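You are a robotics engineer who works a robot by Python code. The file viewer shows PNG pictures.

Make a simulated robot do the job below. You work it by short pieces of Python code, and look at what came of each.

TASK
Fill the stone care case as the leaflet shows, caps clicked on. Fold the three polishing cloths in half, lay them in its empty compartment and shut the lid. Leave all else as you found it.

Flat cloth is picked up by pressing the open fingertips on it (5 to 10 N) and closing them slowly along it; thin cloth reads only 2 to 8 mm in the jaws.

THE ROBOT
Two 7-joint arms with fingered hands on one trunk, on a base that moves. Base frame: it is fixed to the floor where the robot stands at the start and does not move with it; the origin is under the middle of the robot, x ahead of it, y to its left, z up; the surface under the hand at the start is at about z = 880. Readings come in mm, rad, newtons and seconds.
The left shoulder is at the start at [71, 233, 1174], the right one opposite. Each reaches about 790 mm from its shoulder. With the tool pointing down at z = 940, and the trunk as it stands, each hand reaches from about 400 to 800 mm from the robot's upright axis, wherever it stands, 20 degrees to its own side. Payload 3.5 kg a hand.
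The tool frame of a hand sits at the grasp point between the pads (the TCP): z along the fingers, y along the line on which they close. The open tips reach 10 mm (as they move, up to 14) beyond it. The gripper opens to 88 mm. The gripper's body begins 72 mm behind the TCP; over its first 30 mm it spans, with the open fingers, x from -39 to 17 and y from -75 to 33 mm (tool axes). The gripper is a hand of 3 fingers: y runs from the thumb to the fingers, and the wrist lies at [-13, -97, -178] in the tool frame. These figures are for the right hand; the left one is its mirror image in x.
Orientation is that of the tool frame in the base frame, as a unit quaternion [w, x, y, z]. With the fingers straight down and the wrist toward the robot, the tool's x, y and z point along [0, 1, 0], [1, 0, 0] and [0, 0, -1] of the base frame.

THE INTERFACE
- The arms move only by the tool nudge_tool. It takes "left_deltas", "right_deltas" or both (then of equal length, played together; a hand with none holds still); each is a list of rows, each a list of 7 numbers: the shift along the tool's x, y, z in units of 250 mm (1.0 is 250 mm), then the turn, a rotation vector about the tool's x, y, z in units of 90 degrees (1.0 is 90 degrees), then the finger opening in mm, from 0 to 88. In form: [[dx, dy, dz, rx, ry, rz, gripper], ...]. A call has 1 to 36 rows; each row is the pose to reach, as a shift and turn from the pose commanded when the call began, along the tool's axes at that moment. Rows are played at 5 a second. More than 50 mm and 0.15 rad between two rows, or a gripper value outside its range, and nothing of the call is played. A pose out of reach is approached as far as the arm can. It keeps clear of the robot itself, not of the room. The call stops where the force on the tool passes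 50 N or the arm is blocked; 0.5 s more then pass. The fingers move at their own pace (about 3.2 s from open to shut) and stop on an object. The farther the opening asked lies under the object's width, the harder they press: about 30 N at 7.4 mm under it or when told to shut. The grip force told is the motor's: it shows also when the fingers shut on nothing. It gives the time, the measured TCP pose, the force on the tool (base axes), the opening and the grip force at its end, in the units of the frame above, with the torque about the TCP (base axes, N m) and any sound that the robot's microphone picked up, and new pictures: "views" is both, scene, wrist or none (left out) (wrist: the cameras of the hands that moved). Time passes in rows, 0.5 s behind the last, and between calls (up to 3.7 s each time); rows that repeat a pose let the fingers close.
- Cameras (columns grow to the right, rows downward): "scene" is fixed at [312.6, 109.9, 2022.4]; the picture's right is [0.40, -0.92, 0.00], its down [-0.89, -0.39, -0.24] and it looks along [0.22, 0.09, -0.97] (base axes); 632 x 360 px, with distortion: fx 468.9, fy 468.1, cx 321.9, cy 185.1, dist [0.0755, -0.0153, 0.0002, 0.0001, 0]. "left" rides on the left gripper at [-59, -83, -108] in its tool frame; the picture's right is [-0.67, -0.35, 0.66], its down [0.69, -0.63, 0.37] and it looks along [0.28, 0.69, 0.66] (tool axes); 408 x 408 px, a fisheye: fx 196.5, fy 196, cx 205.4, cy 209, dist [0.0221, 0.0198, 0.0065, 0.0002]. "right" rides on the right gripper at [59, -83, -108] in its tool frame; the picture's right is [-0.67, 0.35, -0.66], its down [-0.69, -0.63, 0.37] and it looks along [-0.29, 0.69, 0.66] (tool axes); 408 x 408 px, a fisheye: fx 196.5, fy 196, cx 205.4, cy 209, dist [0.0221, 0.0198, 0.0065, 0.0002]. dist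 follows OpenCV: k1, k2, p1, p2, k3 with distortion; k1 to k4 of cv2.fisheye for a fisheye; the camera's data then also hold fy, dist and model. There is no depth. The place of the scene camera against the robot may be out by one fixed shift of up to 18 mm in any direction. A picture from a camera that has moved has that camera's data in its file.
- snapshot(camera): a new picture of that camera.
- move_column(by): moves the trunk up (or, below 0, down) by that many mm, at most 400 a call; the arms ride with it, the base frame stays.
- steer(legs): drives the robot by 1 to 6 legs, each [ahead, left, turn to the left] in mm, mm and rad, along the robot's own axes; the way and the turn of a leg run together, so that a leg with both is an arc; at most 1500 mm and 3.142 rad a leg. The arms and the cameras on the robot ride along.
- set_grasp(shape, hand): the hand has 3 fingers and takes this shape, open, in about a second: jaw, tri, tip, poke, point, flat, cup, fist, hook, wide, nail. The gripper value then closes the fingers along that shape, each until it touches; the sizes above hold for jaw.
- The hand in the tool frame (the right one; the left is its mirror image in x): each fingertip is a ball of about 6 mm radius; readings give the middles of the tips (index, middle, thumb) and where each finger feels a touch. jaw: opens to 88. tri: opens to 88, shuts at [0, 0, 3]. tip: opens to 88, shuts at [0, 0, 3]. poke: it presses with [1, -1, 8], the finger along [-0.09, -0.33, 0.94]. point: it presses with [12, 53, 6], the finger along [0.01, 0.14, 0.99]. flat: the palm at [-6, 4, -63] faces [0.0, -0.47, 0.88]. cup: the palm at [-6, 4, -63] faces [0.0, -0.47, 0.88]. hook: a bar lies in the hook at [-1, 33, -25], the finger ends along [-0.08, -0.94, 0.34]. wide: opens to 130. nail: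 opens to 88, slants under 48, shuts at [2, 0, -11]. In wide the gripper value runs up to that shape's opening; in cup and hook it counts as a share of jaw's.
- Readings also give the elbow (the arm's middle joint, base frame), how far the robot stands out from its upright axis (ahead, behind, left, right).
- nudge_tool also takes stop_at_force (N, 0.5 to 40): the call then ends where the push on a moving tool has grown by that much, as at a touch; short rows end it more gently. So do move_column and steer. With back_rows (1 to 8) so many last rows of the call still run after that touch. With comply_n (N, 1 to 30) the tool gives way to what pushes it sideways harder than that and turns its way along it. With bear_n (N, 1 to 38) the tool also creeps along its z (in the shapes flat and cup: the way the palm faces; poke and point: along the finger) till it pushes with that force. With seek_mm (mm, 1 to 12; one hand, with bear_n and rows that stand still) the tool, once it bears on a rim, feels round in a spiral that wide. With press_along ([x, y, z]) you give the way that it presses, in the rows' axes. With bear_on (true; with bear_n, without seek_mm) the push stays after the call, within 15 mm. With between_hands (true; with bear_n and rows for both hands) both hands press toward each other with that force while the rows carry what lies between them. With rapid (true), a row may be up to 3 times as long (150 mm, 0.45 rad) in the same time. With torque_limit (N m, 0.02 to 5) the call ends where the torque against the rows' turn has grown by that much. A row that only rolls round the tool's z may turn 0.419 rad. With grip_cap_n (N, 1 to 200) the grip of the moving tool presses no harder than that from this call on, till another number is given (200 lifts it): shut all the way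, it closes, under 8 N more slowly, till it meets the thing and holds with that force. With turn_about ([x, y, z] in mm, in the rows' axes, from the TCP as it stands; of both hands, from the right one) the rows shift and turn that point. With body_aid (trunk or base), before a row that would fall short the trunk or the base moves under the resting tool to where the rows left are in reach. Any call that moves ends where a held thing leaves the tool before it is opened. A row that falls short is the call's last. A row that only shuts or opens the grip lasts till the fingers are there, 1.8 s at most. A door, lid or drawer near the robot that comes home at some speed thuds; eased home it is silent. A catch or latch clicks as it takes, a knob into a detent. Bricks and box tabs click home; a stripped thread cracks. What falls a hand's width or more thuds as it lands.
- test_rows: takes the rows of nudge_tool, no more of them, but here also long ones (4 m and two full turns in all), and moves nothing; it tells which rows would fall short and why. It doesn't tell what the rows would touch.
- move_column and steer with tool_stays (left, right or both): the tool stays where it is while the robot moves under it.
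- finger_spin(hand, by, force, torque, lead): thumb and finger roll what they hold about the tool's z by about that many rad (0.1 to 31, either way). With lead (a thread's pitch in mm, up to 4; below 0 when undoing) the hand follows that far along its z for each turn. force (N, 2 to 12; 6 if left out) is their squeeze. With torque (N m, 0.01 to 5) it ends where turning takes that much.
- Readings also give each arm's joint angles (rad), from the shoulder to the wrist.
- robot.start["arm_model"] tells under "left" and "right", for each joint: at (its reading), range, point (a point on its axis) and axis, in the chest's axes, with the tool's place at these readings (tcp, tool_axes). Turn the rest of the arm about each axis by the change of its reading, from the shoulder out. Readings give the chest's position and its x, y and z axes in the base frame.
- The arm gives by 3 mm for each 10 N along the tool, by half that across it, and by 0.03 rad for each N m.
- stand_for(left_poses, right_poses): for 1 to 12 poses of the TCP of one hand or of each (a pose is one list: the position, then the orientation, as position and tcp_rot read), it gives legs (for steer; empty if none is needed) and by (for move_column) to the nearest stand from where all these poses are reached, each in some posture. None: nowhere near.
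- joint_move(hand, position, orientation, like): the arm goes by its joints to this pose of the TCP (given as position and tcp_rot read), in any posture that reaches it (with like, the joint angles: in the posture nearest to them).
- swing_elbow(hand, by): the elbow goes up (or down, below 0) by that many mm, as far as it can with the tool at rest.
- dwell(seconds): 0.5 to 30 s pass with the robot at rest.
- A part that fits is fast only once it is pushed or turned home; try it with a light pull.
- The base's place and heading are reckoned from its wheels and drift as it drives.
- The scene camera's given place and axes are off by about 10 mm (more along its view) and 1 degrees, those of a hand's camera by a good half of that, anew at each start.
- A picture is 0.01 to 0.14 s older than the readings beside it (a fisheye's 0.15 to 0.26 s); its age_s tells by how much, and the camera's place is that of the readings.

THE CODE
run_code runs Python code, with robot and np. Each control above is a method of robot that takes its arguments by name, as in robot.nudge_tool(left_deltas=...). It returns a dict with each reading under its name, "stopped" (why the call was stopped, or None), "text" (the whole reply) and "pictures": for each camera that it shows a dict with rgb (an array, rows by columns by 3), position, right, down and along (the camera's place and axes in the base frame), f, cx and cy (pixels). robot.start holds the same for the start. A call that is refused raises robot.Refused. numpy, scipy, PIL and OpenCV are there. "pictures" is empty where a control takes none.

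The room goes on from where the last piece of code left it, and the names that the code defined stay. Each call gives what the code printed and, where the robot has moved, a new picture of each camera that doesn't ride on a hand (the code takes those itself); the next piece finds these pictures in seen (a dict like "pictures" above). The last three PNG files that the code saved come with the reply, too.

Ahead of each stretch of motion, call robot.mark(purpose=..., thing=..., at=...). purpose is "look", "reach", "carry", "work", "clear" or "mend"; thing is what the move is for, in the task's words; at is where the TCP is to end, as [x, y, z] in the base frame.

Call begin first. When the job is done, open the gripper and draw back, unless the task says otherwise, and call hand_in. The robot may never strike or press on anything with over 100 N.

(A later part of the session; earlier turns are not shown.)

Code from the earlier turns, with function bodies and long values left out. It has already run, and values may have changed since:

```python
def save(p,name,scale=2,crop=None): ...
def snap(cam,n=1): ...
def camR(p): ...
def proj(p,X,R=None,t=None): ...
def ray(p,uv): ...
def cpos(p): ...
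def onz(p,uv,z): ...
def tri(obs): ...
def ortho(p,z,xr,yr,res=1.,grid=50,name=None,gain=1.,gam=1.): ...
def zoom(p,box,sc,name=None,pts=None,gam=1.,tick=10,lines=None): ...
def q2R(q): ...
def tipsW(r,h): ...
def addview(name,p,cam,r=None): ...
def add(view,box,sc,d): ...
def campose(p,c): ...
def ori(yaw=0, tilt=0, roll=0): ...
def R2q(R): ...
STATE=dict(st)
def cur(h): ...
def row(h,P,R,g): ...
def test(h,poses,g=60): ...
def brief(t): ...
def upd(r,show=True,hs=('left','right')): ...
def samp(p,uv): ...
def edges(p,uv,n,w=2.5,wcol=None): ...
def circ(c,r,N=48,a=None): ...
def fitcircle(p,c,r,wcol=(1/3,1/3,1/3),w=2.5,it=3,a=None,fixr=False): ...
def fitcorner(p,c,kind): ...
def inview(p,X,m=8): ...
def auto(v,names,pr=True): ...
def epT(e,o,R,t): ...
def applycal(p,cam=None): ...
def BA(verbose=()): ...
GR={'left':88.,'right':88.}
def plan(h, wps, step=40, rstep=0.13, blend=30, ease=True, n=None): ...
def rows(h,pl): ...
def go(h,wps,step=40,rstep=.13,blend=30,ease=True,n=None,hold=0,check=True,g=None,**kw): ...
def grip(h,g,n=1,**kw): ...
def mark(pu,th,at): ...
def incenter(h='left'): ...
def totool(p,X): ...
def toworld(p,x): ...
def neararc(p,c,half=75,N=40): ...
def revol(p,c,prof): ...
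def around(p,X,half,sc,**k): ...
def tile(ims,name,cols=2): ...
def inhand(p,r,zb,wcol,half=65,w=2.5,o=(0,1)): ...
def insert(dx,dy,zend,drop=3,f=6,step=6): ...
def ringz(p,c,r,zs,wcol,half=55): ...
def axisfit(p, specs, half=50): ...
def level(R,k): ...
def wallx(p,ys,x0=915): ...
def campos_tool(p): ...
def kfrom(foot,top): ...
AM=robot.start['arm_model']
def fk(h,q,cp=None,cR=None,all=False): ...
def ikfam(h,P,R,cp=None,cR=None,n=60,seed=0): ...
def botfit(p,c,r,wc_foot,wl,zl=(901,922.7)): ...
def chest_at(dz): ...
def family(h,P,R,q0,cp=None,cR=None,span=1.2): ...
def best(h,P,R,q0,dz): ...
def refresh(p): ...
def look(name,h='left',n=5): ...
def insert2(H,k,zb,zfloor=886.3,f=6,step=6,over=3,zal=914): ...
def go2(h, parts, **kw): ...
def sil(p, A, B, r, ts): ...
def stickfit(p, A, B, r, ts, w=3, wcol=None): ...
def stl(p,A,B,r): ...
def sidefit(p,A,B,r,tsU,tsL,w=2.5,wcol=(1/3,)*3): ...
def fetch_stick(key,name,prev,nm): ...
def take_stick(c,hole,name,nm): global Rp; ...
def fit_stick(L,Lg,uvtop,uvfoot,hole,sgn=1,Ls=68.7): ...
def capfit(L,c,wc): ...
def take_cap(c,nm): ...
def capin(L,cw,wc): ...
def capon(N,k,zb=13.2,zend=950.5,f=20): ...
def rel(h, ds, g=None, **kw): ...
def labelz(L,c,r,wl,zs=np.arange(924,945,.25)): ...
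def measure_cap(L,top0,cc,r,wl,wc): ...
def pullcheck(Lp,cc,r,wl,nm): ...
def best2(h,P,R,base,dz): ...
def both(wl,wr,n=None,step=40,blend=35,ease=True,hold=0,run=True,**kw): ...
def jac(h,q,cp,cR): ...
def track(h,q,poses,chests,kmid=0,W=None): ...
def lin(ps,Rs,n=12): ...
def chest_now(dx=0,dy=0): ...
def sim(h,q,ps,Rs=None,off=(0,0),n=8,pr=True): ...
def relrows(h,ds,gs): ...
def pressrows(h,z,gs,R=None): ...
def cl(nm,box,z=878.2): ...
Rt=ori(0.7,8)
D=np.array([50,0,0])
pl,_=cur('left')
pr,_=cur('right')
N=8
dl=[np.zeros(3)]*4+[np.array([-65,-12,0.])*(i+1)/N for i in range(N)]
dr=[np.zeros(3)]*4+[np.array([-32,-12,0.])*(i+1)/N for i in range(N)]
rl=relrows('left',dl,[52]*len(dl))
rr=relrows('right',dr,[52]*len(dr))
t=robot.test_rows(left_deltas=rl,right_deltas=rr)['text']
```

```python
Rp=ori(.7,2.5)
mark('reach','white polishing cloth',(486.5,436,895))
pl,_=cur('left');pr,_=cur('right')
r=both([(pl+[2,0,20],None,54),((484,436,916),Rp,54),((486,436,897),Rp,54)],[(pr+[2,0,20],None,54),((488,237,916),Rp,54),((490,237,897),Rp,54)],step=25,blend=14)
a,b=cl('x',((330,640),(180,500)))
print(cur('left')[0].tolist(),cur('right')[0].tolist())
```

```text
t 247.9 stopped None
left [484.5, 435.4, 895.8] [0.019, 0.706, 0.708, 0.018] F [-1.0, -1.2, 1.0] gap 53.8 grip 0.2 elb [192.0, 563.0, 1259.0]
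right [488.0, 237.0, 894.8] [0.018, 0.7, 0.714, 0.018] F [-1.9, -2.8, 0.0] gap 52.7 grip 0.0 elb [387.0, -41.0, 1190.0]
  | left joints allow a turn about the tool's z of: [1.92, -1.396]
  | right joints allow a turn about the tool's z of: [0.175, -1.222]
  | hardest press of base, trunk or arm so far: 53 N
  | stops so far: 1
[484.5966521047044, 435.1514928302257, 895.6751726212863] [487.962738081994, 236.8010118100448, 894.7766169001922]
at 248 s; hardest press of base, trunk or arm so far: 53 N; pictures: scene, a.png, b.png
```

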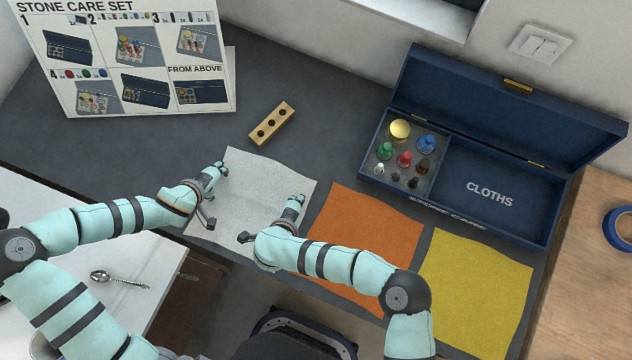

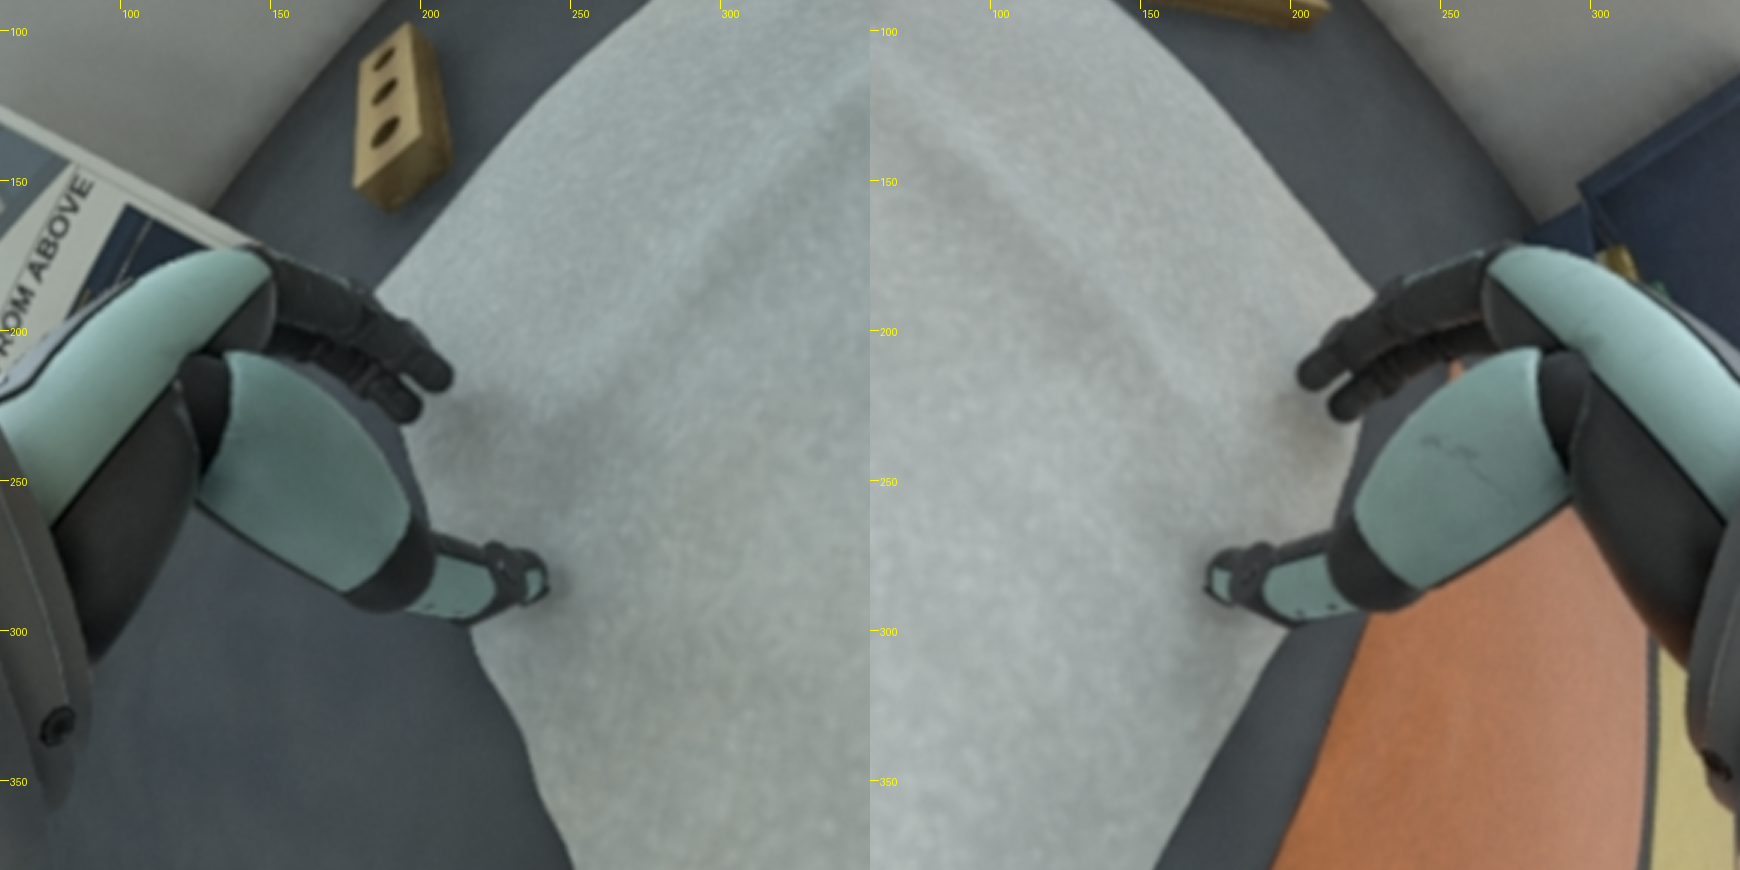

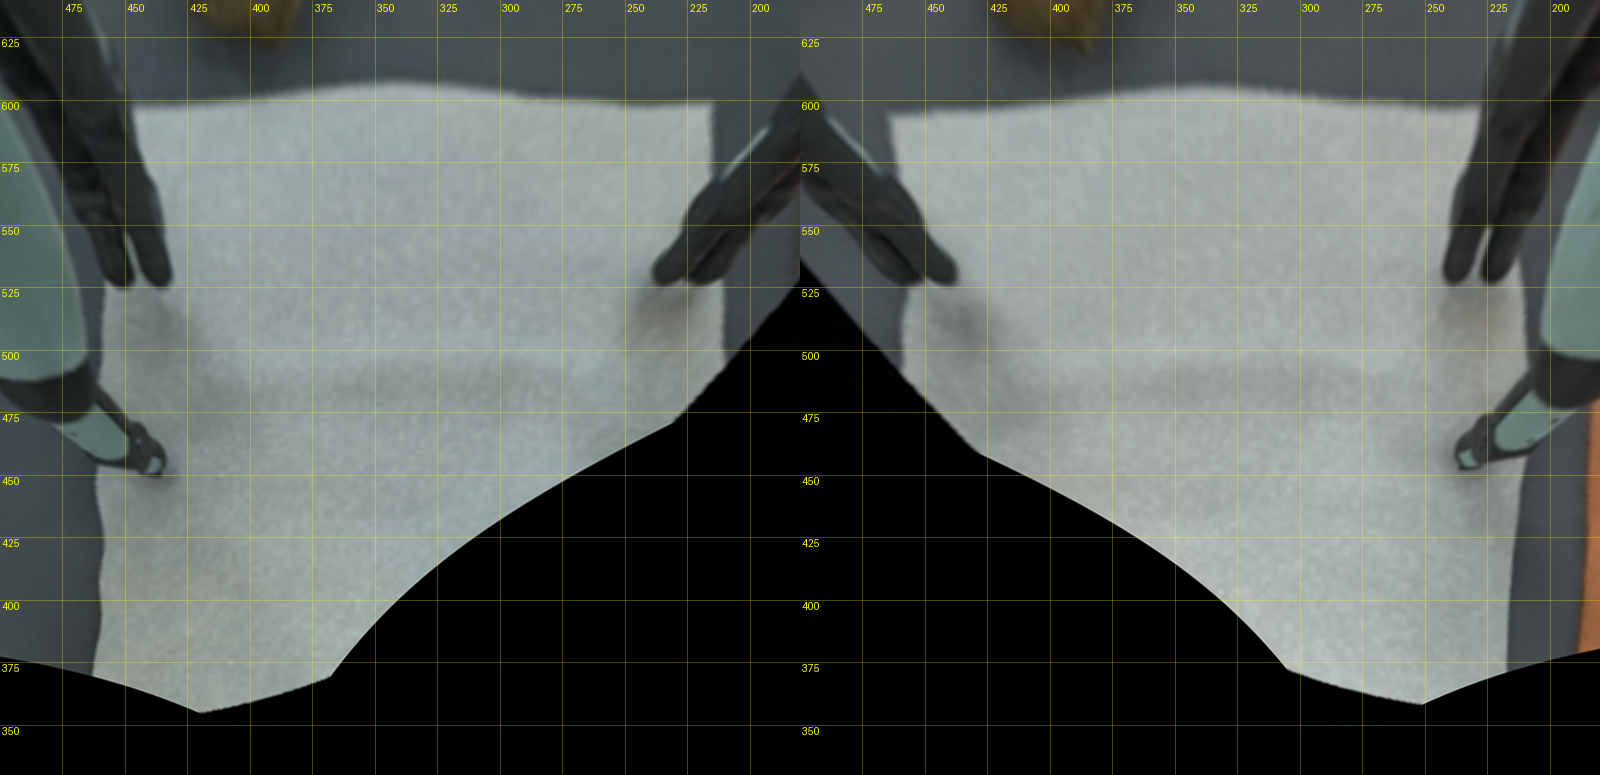

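```python
mark('work','white polishing cloth',(484.6,435,891))
seq=[54]*5+[48,43,38,33,28,23,18,13,0,0,0,0]
def pinch():
    rw=[[0,0,0,0,0,0,g] for g in seq]
    r=upd(robot.nudge_tool(left_deltas=rw,right_deltas=rw,bear_n=7,grip_cap_n=200));GR['left']=GR['right']=0
    print({k:v for k,v in r.items() if 'fingertips' in k});return r
r=pinch()
a,b=cl('x',((330,640),(180,500)))
```

```text
t 251.8 stopped stopped in row 9 (right hand): the held thing left the tool; the commanded pose is now the measured one
left [485.2, 435.1, 890.1] [0.016, 0.705, 0.709, 0.014] F [-1.4, 0.3, 0.0] gap 21.8 grip 25.6 elb [197.0, 561.0, 1259.0]
right [491.4, 237.1, 891.5] [0.017, 0.701, 0.713, 0.019] F [2.8, -2.9, 3.3] gap 28.8 grip 0.1 elb [387.0, -41.0, 1188.0]
  | left_mean force: [-2.59, -0.3, 5.31]
  | right_mean force: [-1.97, -2.73, 5.74]
  | left joints allow a turn about the tool's z of: [1.92, -1.222]
  | right joints allow a turn about the tool's z of: [0.175, -1.222]
  | hardest press of base, trunk or arm so far: 53 N
  | stops so far: 1
  | stopped in row 9 (right hand): the held thing left the tool; the commanded pose is now the measured one
{'left_fingertips': [[-3.9, 6.6, -0.1], [8.7, 13.6, 1.0], [-0.5, 0.3, -3.4]], 'right_fingertips': [[5.6, 23.3, 3.9], [-9.7, 22.0, 3.5], [-0.2, -17.7, 1.1]]}
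at 253 s; hardest press of base, trunk or arm so far: 53 N; pictures: scene, a.png, b.png
```

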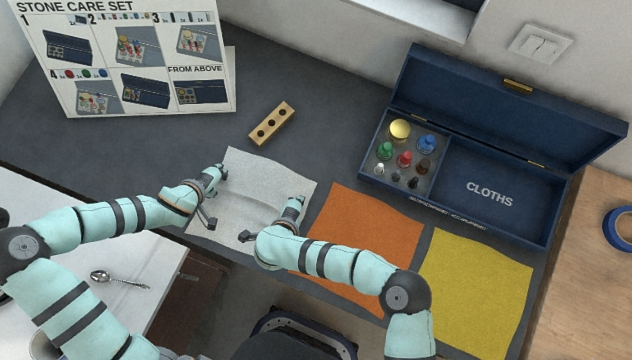

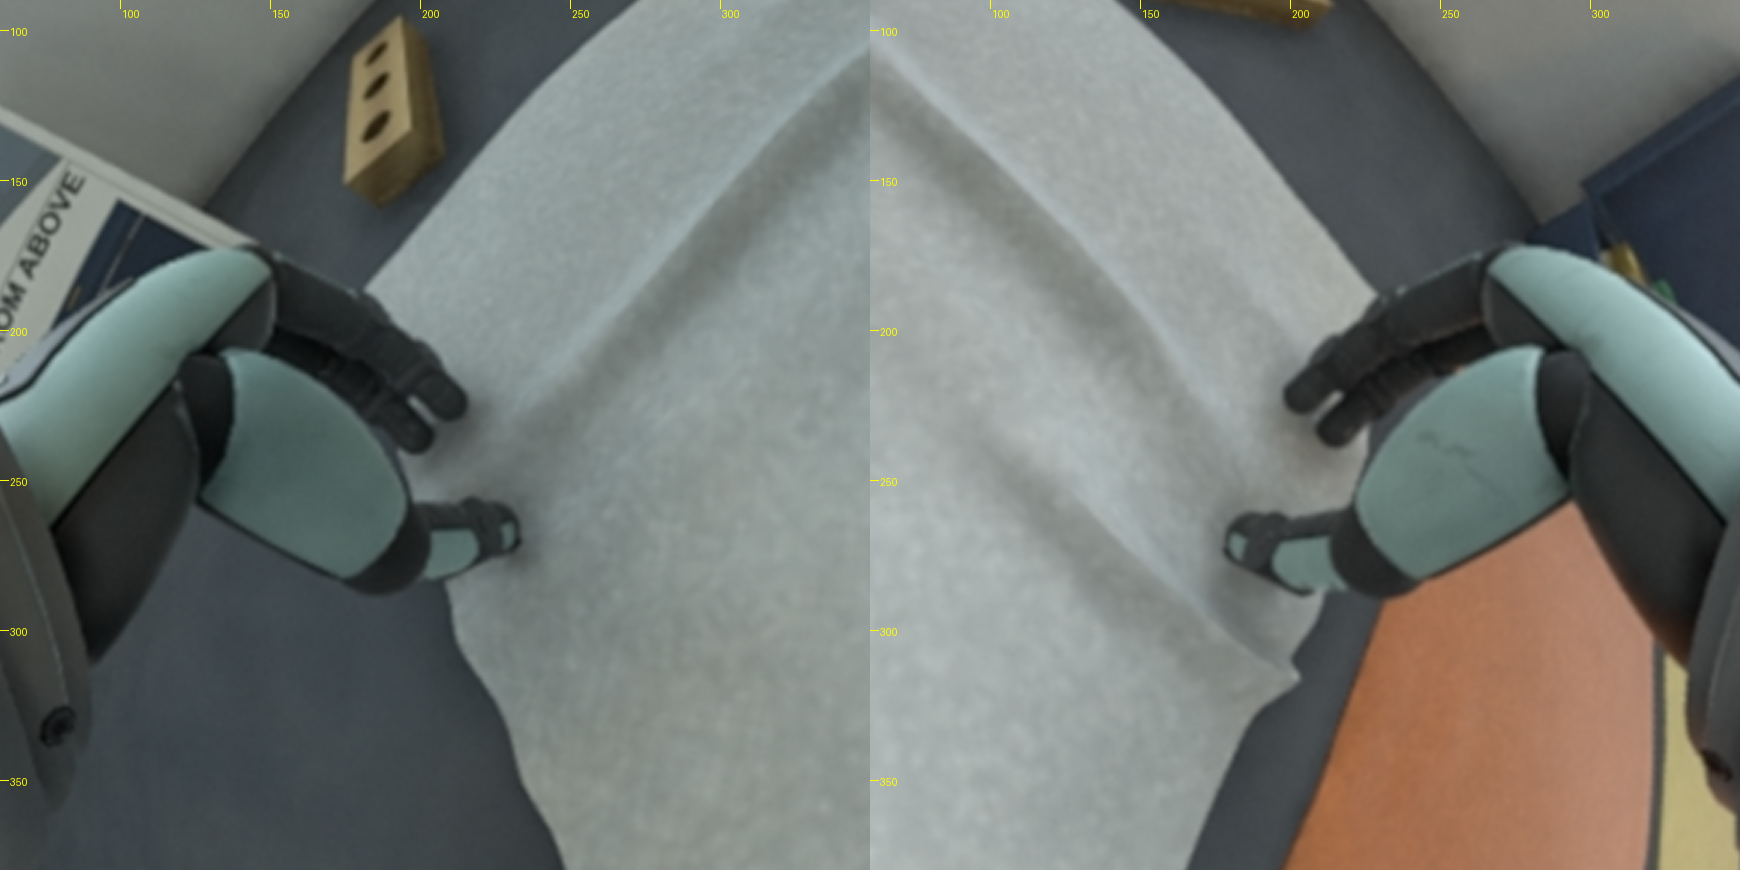

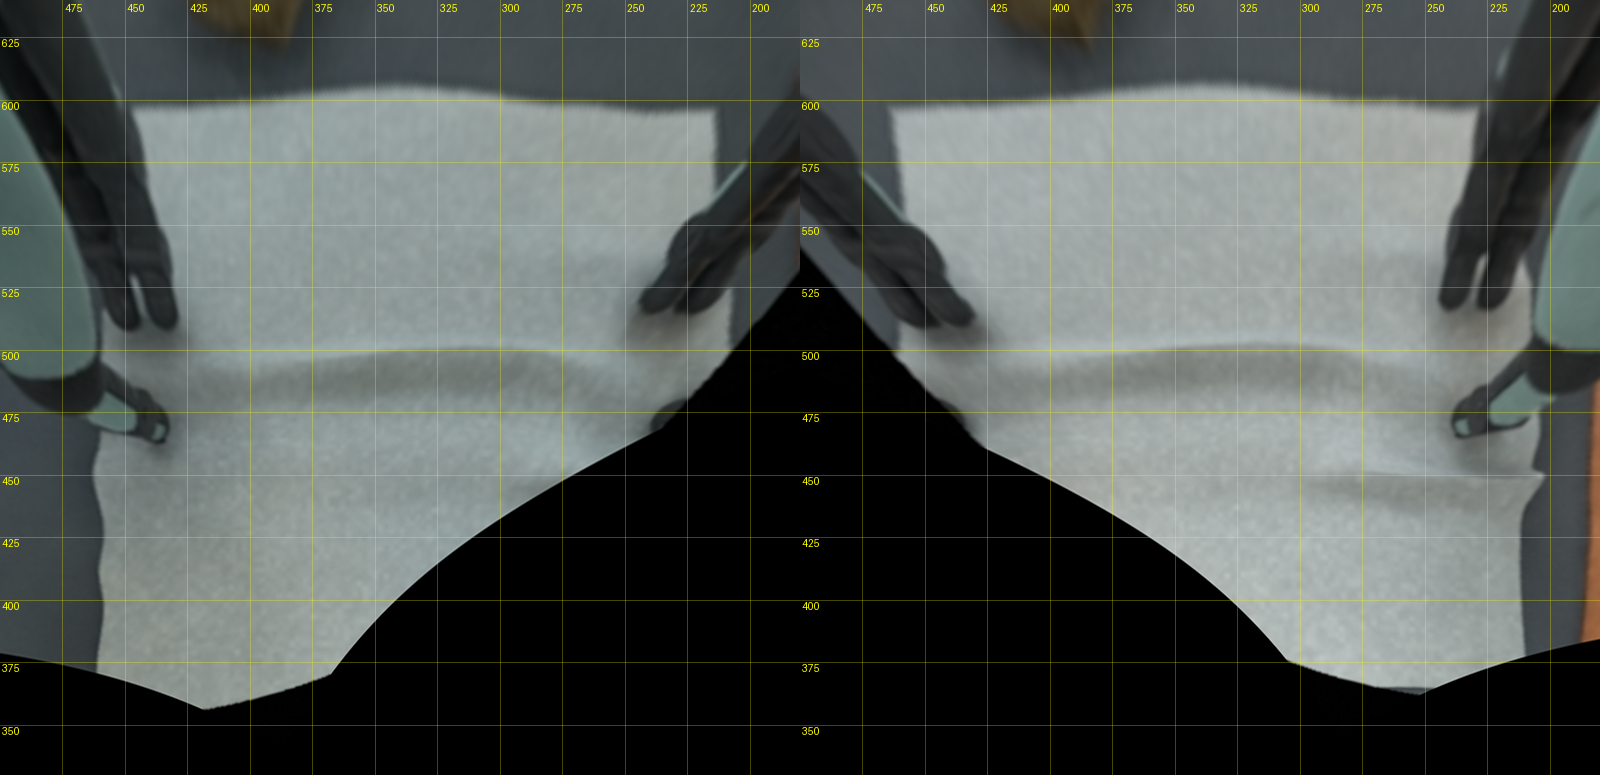

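```python
p=snap('scene',5); p['cam']='scene'; applycal(p)
ortho(p,878,(320,640),(170,500),.4,25,'s.png')
print(cur('left')[0].tolist(),cur('right')[0].tolist())
```

```text
[484.96920658870124, 434.7170779039099, 891.448469662263] [490.99366325664954, 236.8129864172489, 892.2547013197697]
at 253 s; hardest press of base, trunk or arm so far: 53 N; pictures: s.png
```

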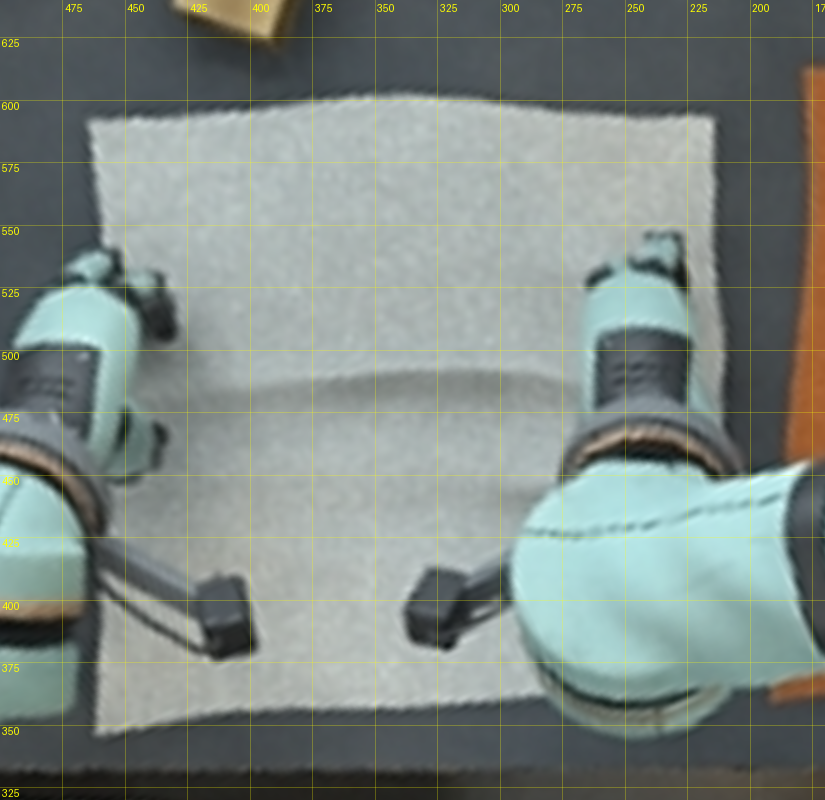

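```python
def prow(h,d,g,tl=0):
    p,R=cur(h);return list(R.T@np.array(d,float)/250)+[-tl/90,0,0,float(g)]
rl=[prow('left',(-1,0,0),29,1),prow('left',(-2,0,0),29,1.5),prow('left',(-2,0,0),29,1.5)]+[prow('left',(-2,0,0),0,1.5)]*3
rr=[prow('right',(-2,0,0),29,1),prow('right',(-4,0,0),29,1.2),prow('right',(-4,0,0),29,1.2)]+[prow('right',(-4,0,0),0,1.2)]*3
r=upd(robot.nudge_tool(left_deltas=rl,right_deltas=rr,bear_n=7,grip_cap_n=200));GR['left']=GR['right']=0
print({k:v for k,v in r.items() if 'fingertips' in k})
a,b=cl('x',((330,640),(180,500)))
```

```text
t 253.6 stopped stopped in row 3 (right hand): the held thing left the tool; the commanded pose is now the measured one
left [483.0, 434.0, 891.9] [0.023, 0.706, 0.707, 0.021] F [0.6, 1.6, 6.7] gap 28.8 grip 0.1 elb [193.0, 564.0, 1256.0]
right [486.3, 236.6, 892.0] [0.024, 0.7, 0.713, 0.025] F [0.0, -1.8, 1.7] gap 26.9 grip 0.0 elb [386.0, -38.0, 1190.0]
  | left joints allow a turn about the tool's z of: [1.92, -1.222]
  | right joints allow a turn about the tool's z of: [0.175, -1.222]
  | hardest press of base, trunk or arm so far: 53 N
  | stops so far: 1
  | stopped in row 3 (right hand): the held thing left the tool; the commanded pose is now the measured one
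{'left_fingertips': [[-4.9, 20.9, 4.0], [9.7, 21.5, 2.8], [0.7, -21.0, 2.0]], 'right_fingertips': [[5.4, 20.4, 4.6], [-9.3, 20.7, 2.4], [-0.2, -17.7, 1.1]]}
at 255 s; hardest press of base, trunk or arm so far: 53 N; pictures: scene, a.png, b.png
```

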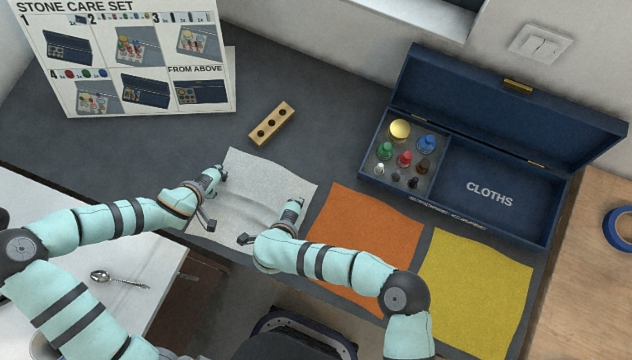

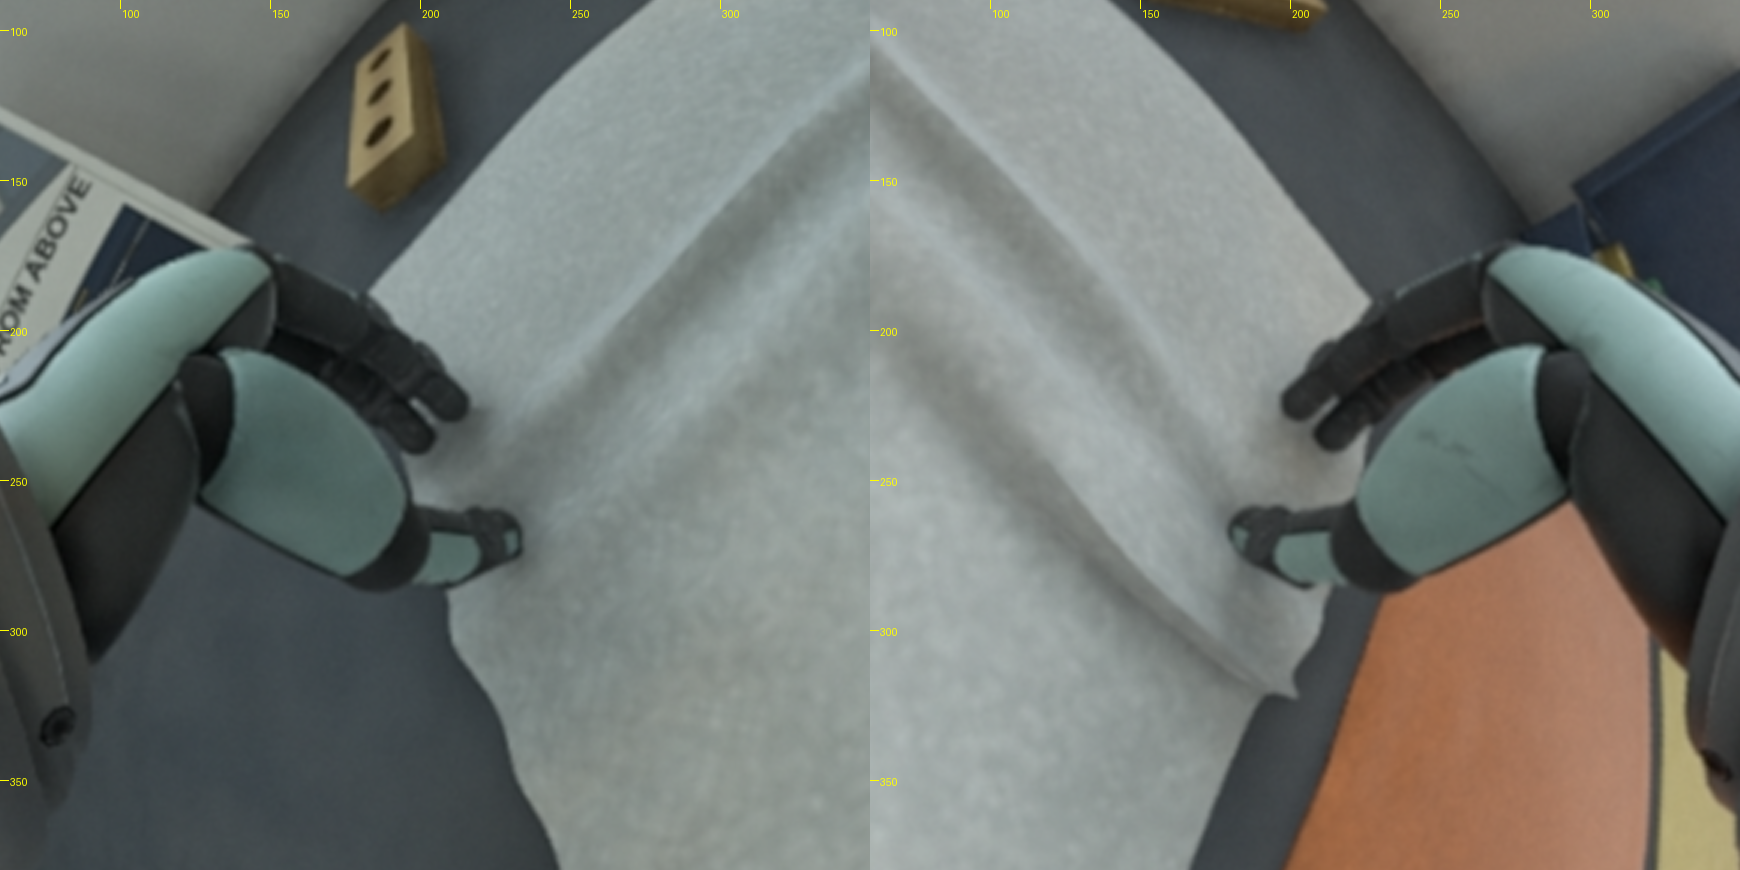

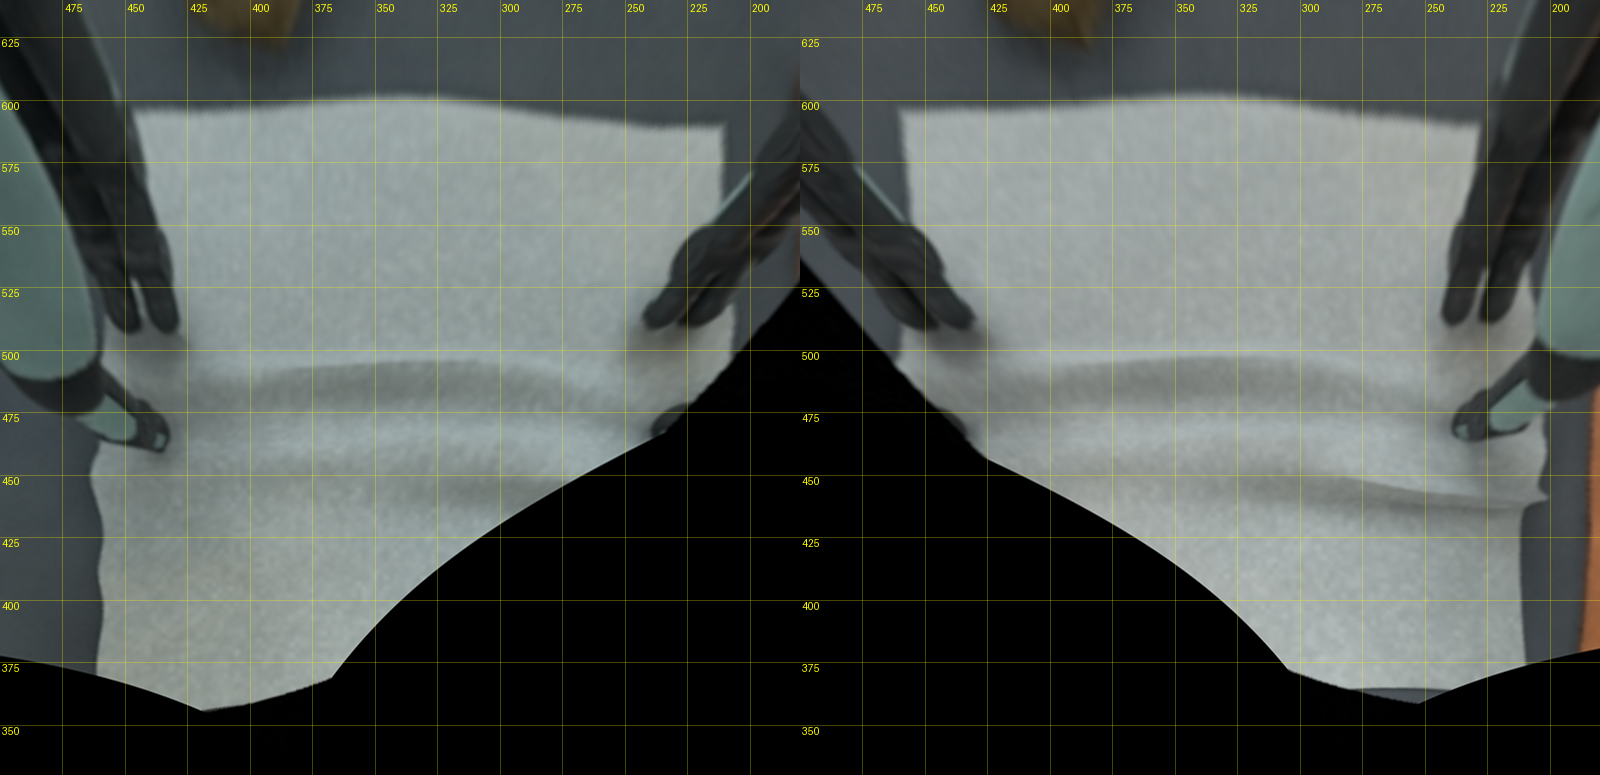

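```python
mark('mend','white polishing cloth',(479,237,892))
GR['right']=29;GR['left']=29
pr,Rr=cur('right')
r=go('right',[(pr+[0,0,10],None,30),((479,237,904),ori(.7,3),44),((479,237,895),ori(.7,3),44)],n=5,blend=3,ease=False,hold=1)
a,b=cl('x',((330,640),(180,500)))
```

```text
t 256.1 stopped None
right [477.4, 237.3, 893.5] [0.017, 0.701, 0.713, 0.019] F [-1.4, -1.8, 0.0] gap 43.0 grip 0.0 elb [385.0, -38.0, 1192.0]
  | right joints allow a turn about the tool's z of: [0.175, -1.222]
  | hardest press of base, trunk or arm so far: 53 N
  | stops so far: 1
at 256 s; hardest press of base, trunk or arm so far: 53 N; pictures: scene, a.png, b.png
```

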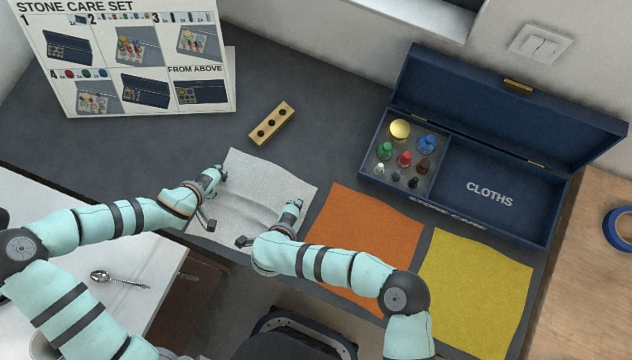

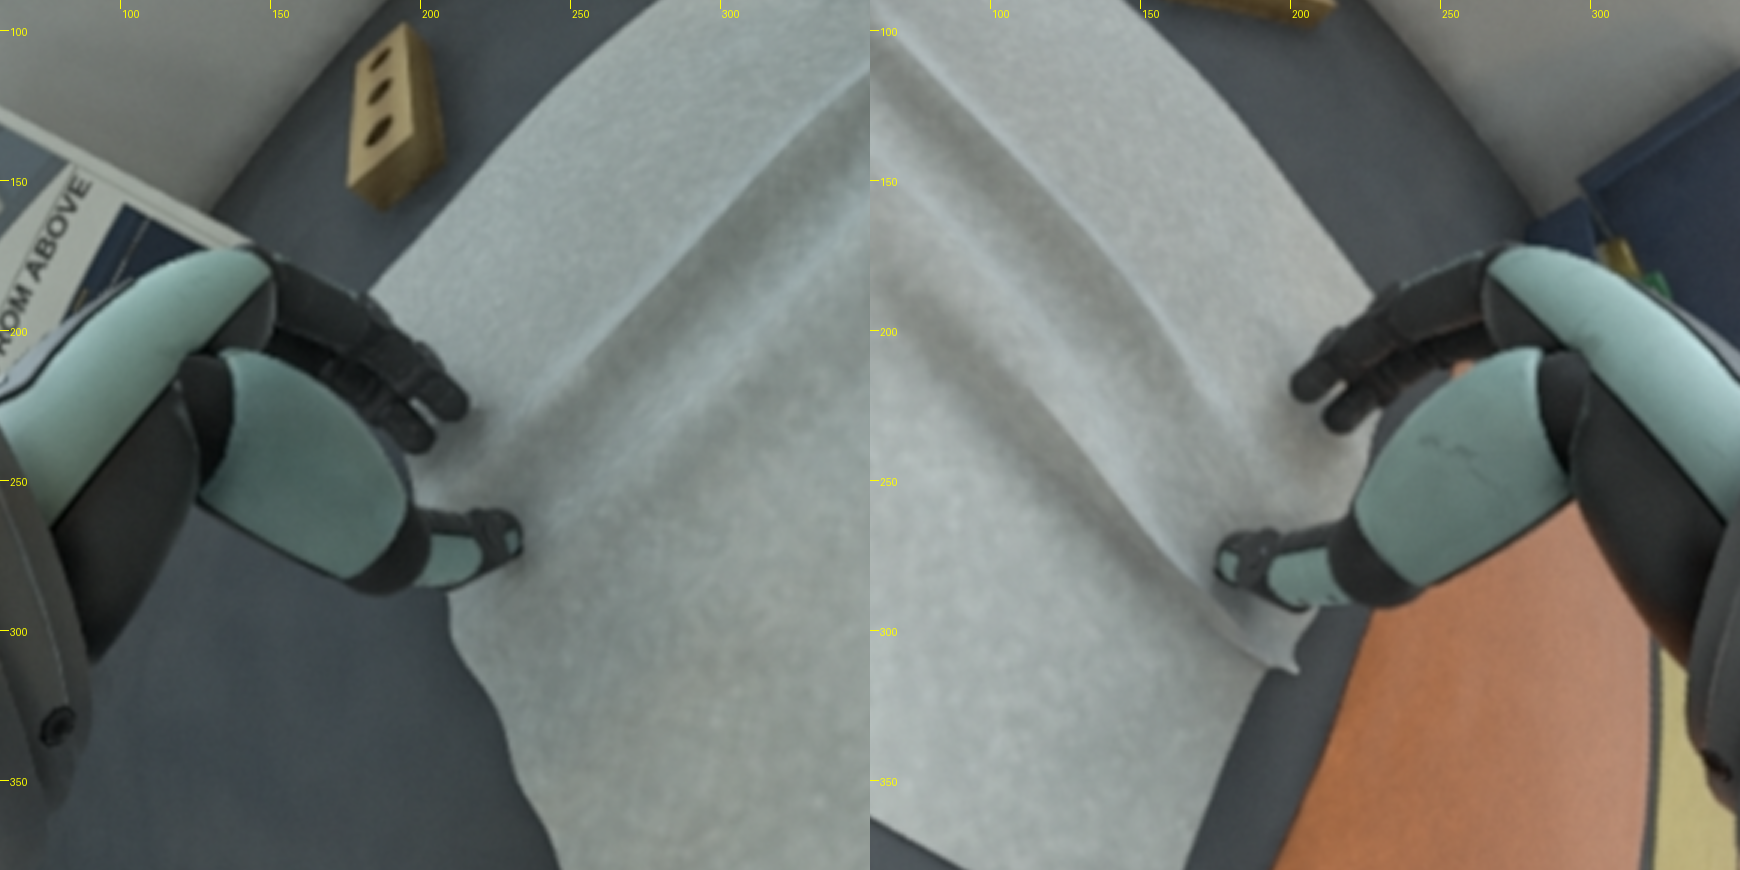

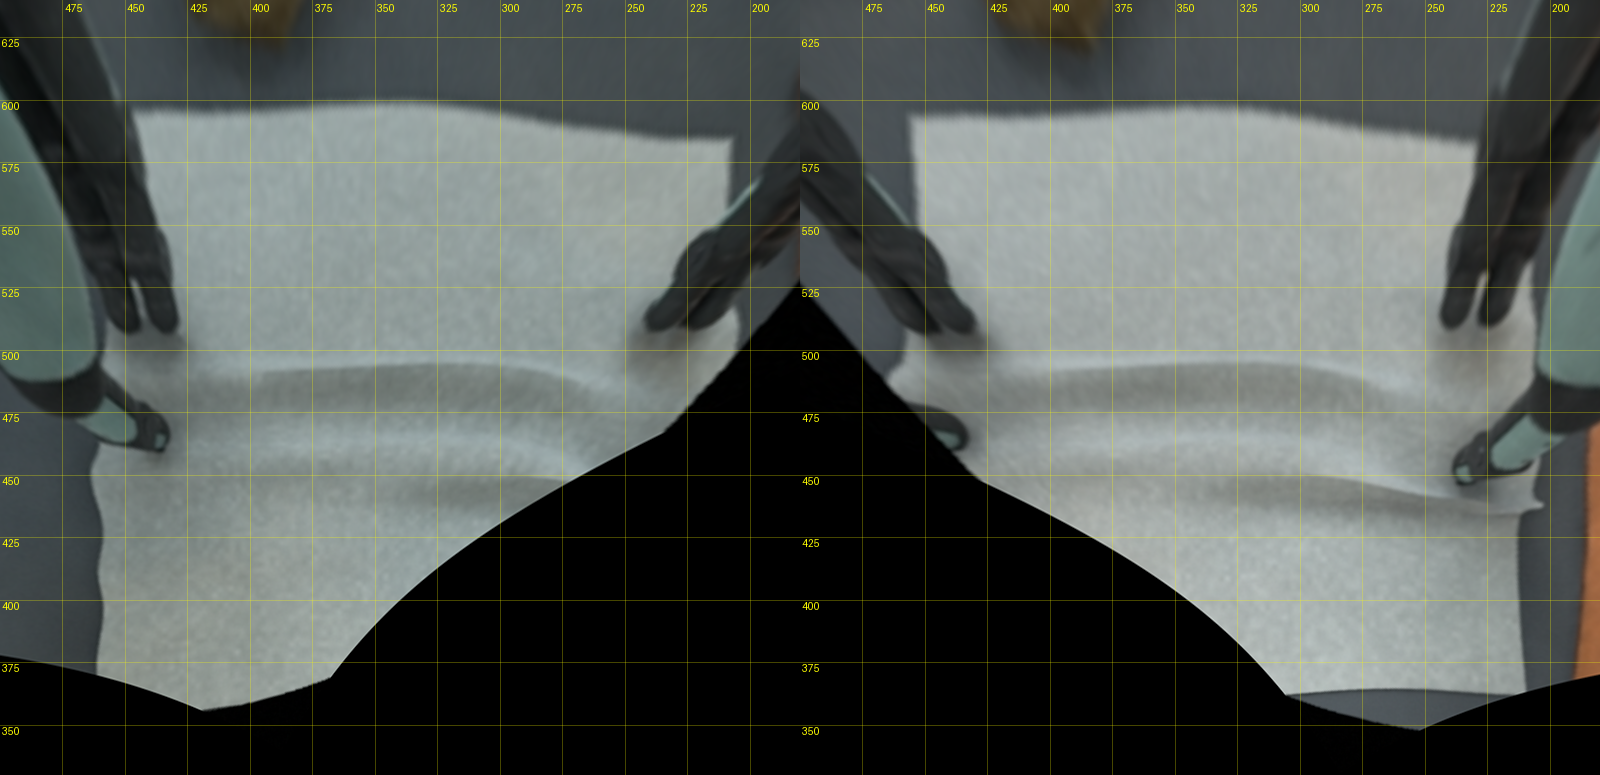

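```python
mark('work','white polishing cloth',(483,434,891))
rl=[prow('left',(0,0,0),29,1.5)]*4+[prow('left',(0,0,0),0,1.5)]*3
rr=[prow('right',(0,0,0),44,2.2)]*4+[prow('right',(0,0,0),0,2.2)]*3
r=upd(robot.nudge_tool(left_deltas=rl,right_deltas=rr,bear_n=7,grip_cap_n=200));GR['left']=GR['right']=0
print({k:v for k,v in r.items() if 'fingertips' in k})
a,b=cl('x',((330,640),(180,500)))
```

```text
t 259.2 stopped stopped in row 5 (left hand): the held thing left the tool; the commanded pose is now the measured one
left [483.6, 435.1, 890.5] [0.031, 0.706, 0.707, 0.032] F [-1.4, -0.9, 1.4] gap 0.0 grip 30.2 elb [190.0, 566.0, 1252.0]
right [477.6, 238.6, 893.9] [0.027, 0.699, 0.714, 0.027] F [-1.7, -3.6, 0.9] gap 3.1 grip 3.4 elb [384.0, -35.0, 1195.0]
  | left_mean force: [-1.09, 0.39, 5.85]
  | right_mean force: [-3.01, -3.45, 7.15]
  | left joints allow a turn about the tool's z of: [1.92, -1.222]
  | right joints allow a turn about the tool's z of: [0.175, -1.222]
  | hardest press of base, trunk or arm so far: 53 N
  | stops so far: 1
  | stopped in row 5 (left hand): the held thing left the tool; the commanded pose is now the measured one
{'left_fingertips': [[-4.9, -5.0, 1.0], [9.6, -3.1, 1.3], [2.0, -2.3, 0.6]], 'right_fingertips': [[5.3, -2.8, 0.5], [-9.2, 0.7, 2.6], [-0.1, -17.2, 2.3]]}
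at 268 s; hardest press of base, trunk or arm so far: 53 N; pictures: scene, a.png, b.png
```

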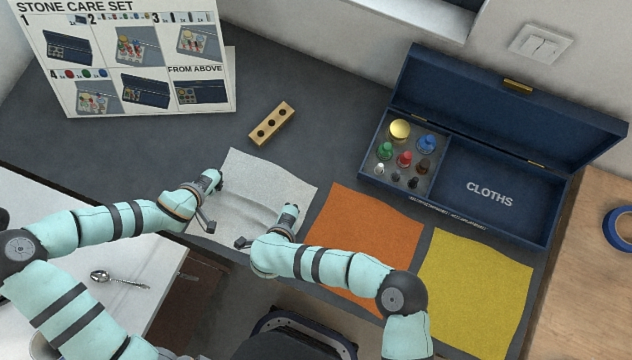

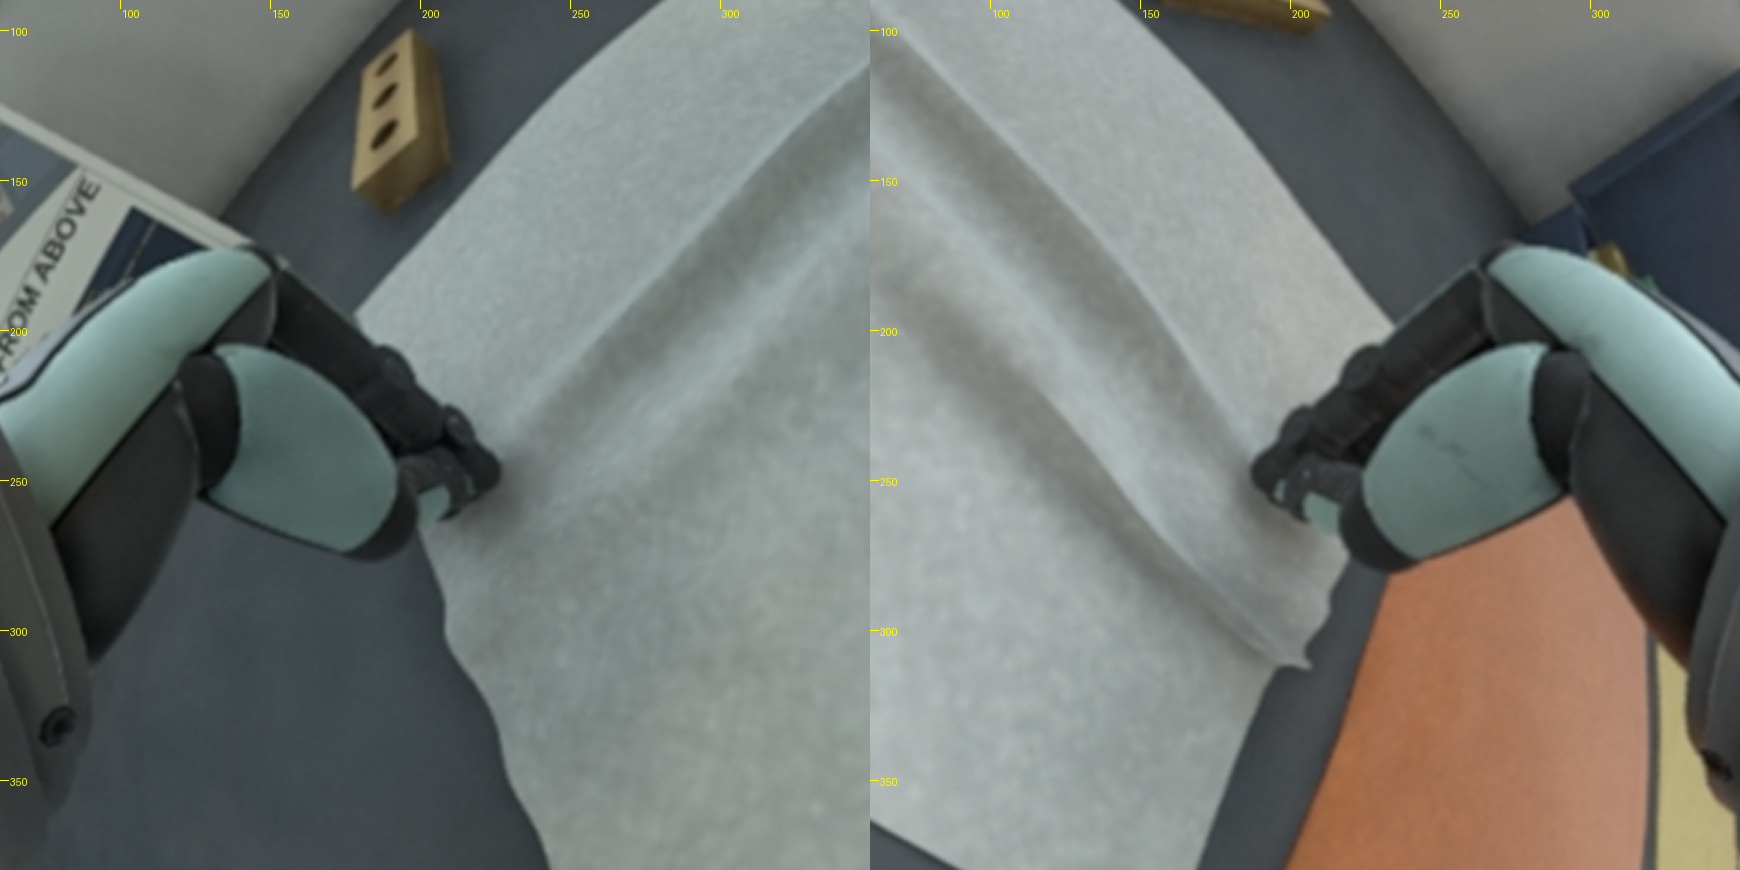

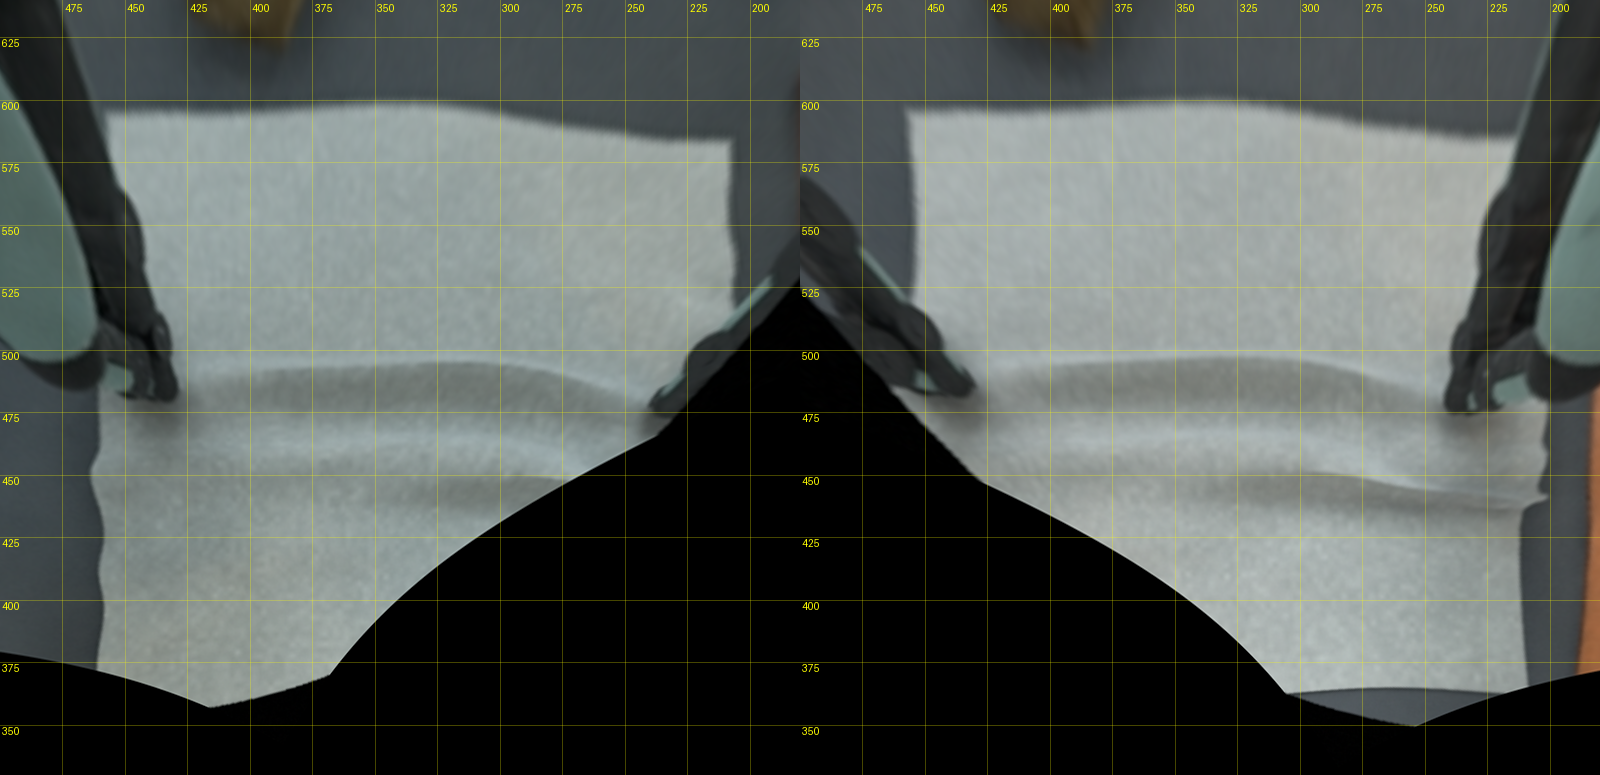

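```python
mark('mend','white polishing cloth',(486,436,894))
Rp=ori(.7,5.5)
pl,_=cur('left');pr,_=cur('right')
r=both([(pl+[0,0,14],None,0),((486.5,436,914),Rp,54)],[(pr+[0,0,14],None,0),((477,235,914),Rp,54)],n=4,blend=3,ease=False,hold=6)
r=both([((486.5,436,897),Rp,54)],[((477,235,897),Rp,54)],n=3)
a,b=cl('x',((330,640),(180,500)))
print(cur('left')[0].tolist(),cur('right')[0].tolist())
```

```text
t 270.6 stopped None
left [486.5, 436.4, 913.7] [0.033, 0.703, 0.709, 0.035] F [-0.8, -0.9, 0.3] gap 53.8 grip 0.0 elb [179.0, 567.0, 1261.0]
right [476.9, 234.9, 913.8] [0.031, 0.703, 0.71, 0.034] F [-1.7, -2.6, -0.1] gap 53.1 grip 0.1 elb [383.0, -39.0, 1210.0]
  | left_mean force: [-0.76, -0.88, 0.32]
  | right_mean force: [-1.56, -2.85, 0.07]
  | left joints allow a turn about the tool's z of: [2.269, -1.222]
  | right joints allow a turn about the tool's z of: [0.175, -1.396]
  | hardest press of base, trunk or arm so far: 53 N
  | stops so far: 1
t 271.6 stopped None
left [486.7, 435.7, 898.1] [0.033, 0.703, 0.709, 0.035] F [-0.4, 0.2, 1.0] gap 53.8 grip 0.1 elb [190.0, 563.0, 1259.0]
right [477.5, 235.0, 896.8] [0.037, 0.703, 0.71, 0.035] F [-0.8, -2.5, -1.0] gap 53.1 grip 0.0 elb [382.0, -34.0, 1200.0]
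  | left joints allow a turn about the tool's z of: [2.094, -1.222]
  | right joints allow a turn about the tool's z of: [0.175, -1.222]
  | hardest press of base, trunk or arm so far: 53 N
  | stops so far: 1
[486.6112700272345, 435.56671741336737, 898.008561683135] [477.4416270506697, 234.9635285693977, 896.7489984537261]
at 272 s; hardest press of base, trunk or arm so far: 53 N; pictures: scene, a.png, b.png
```

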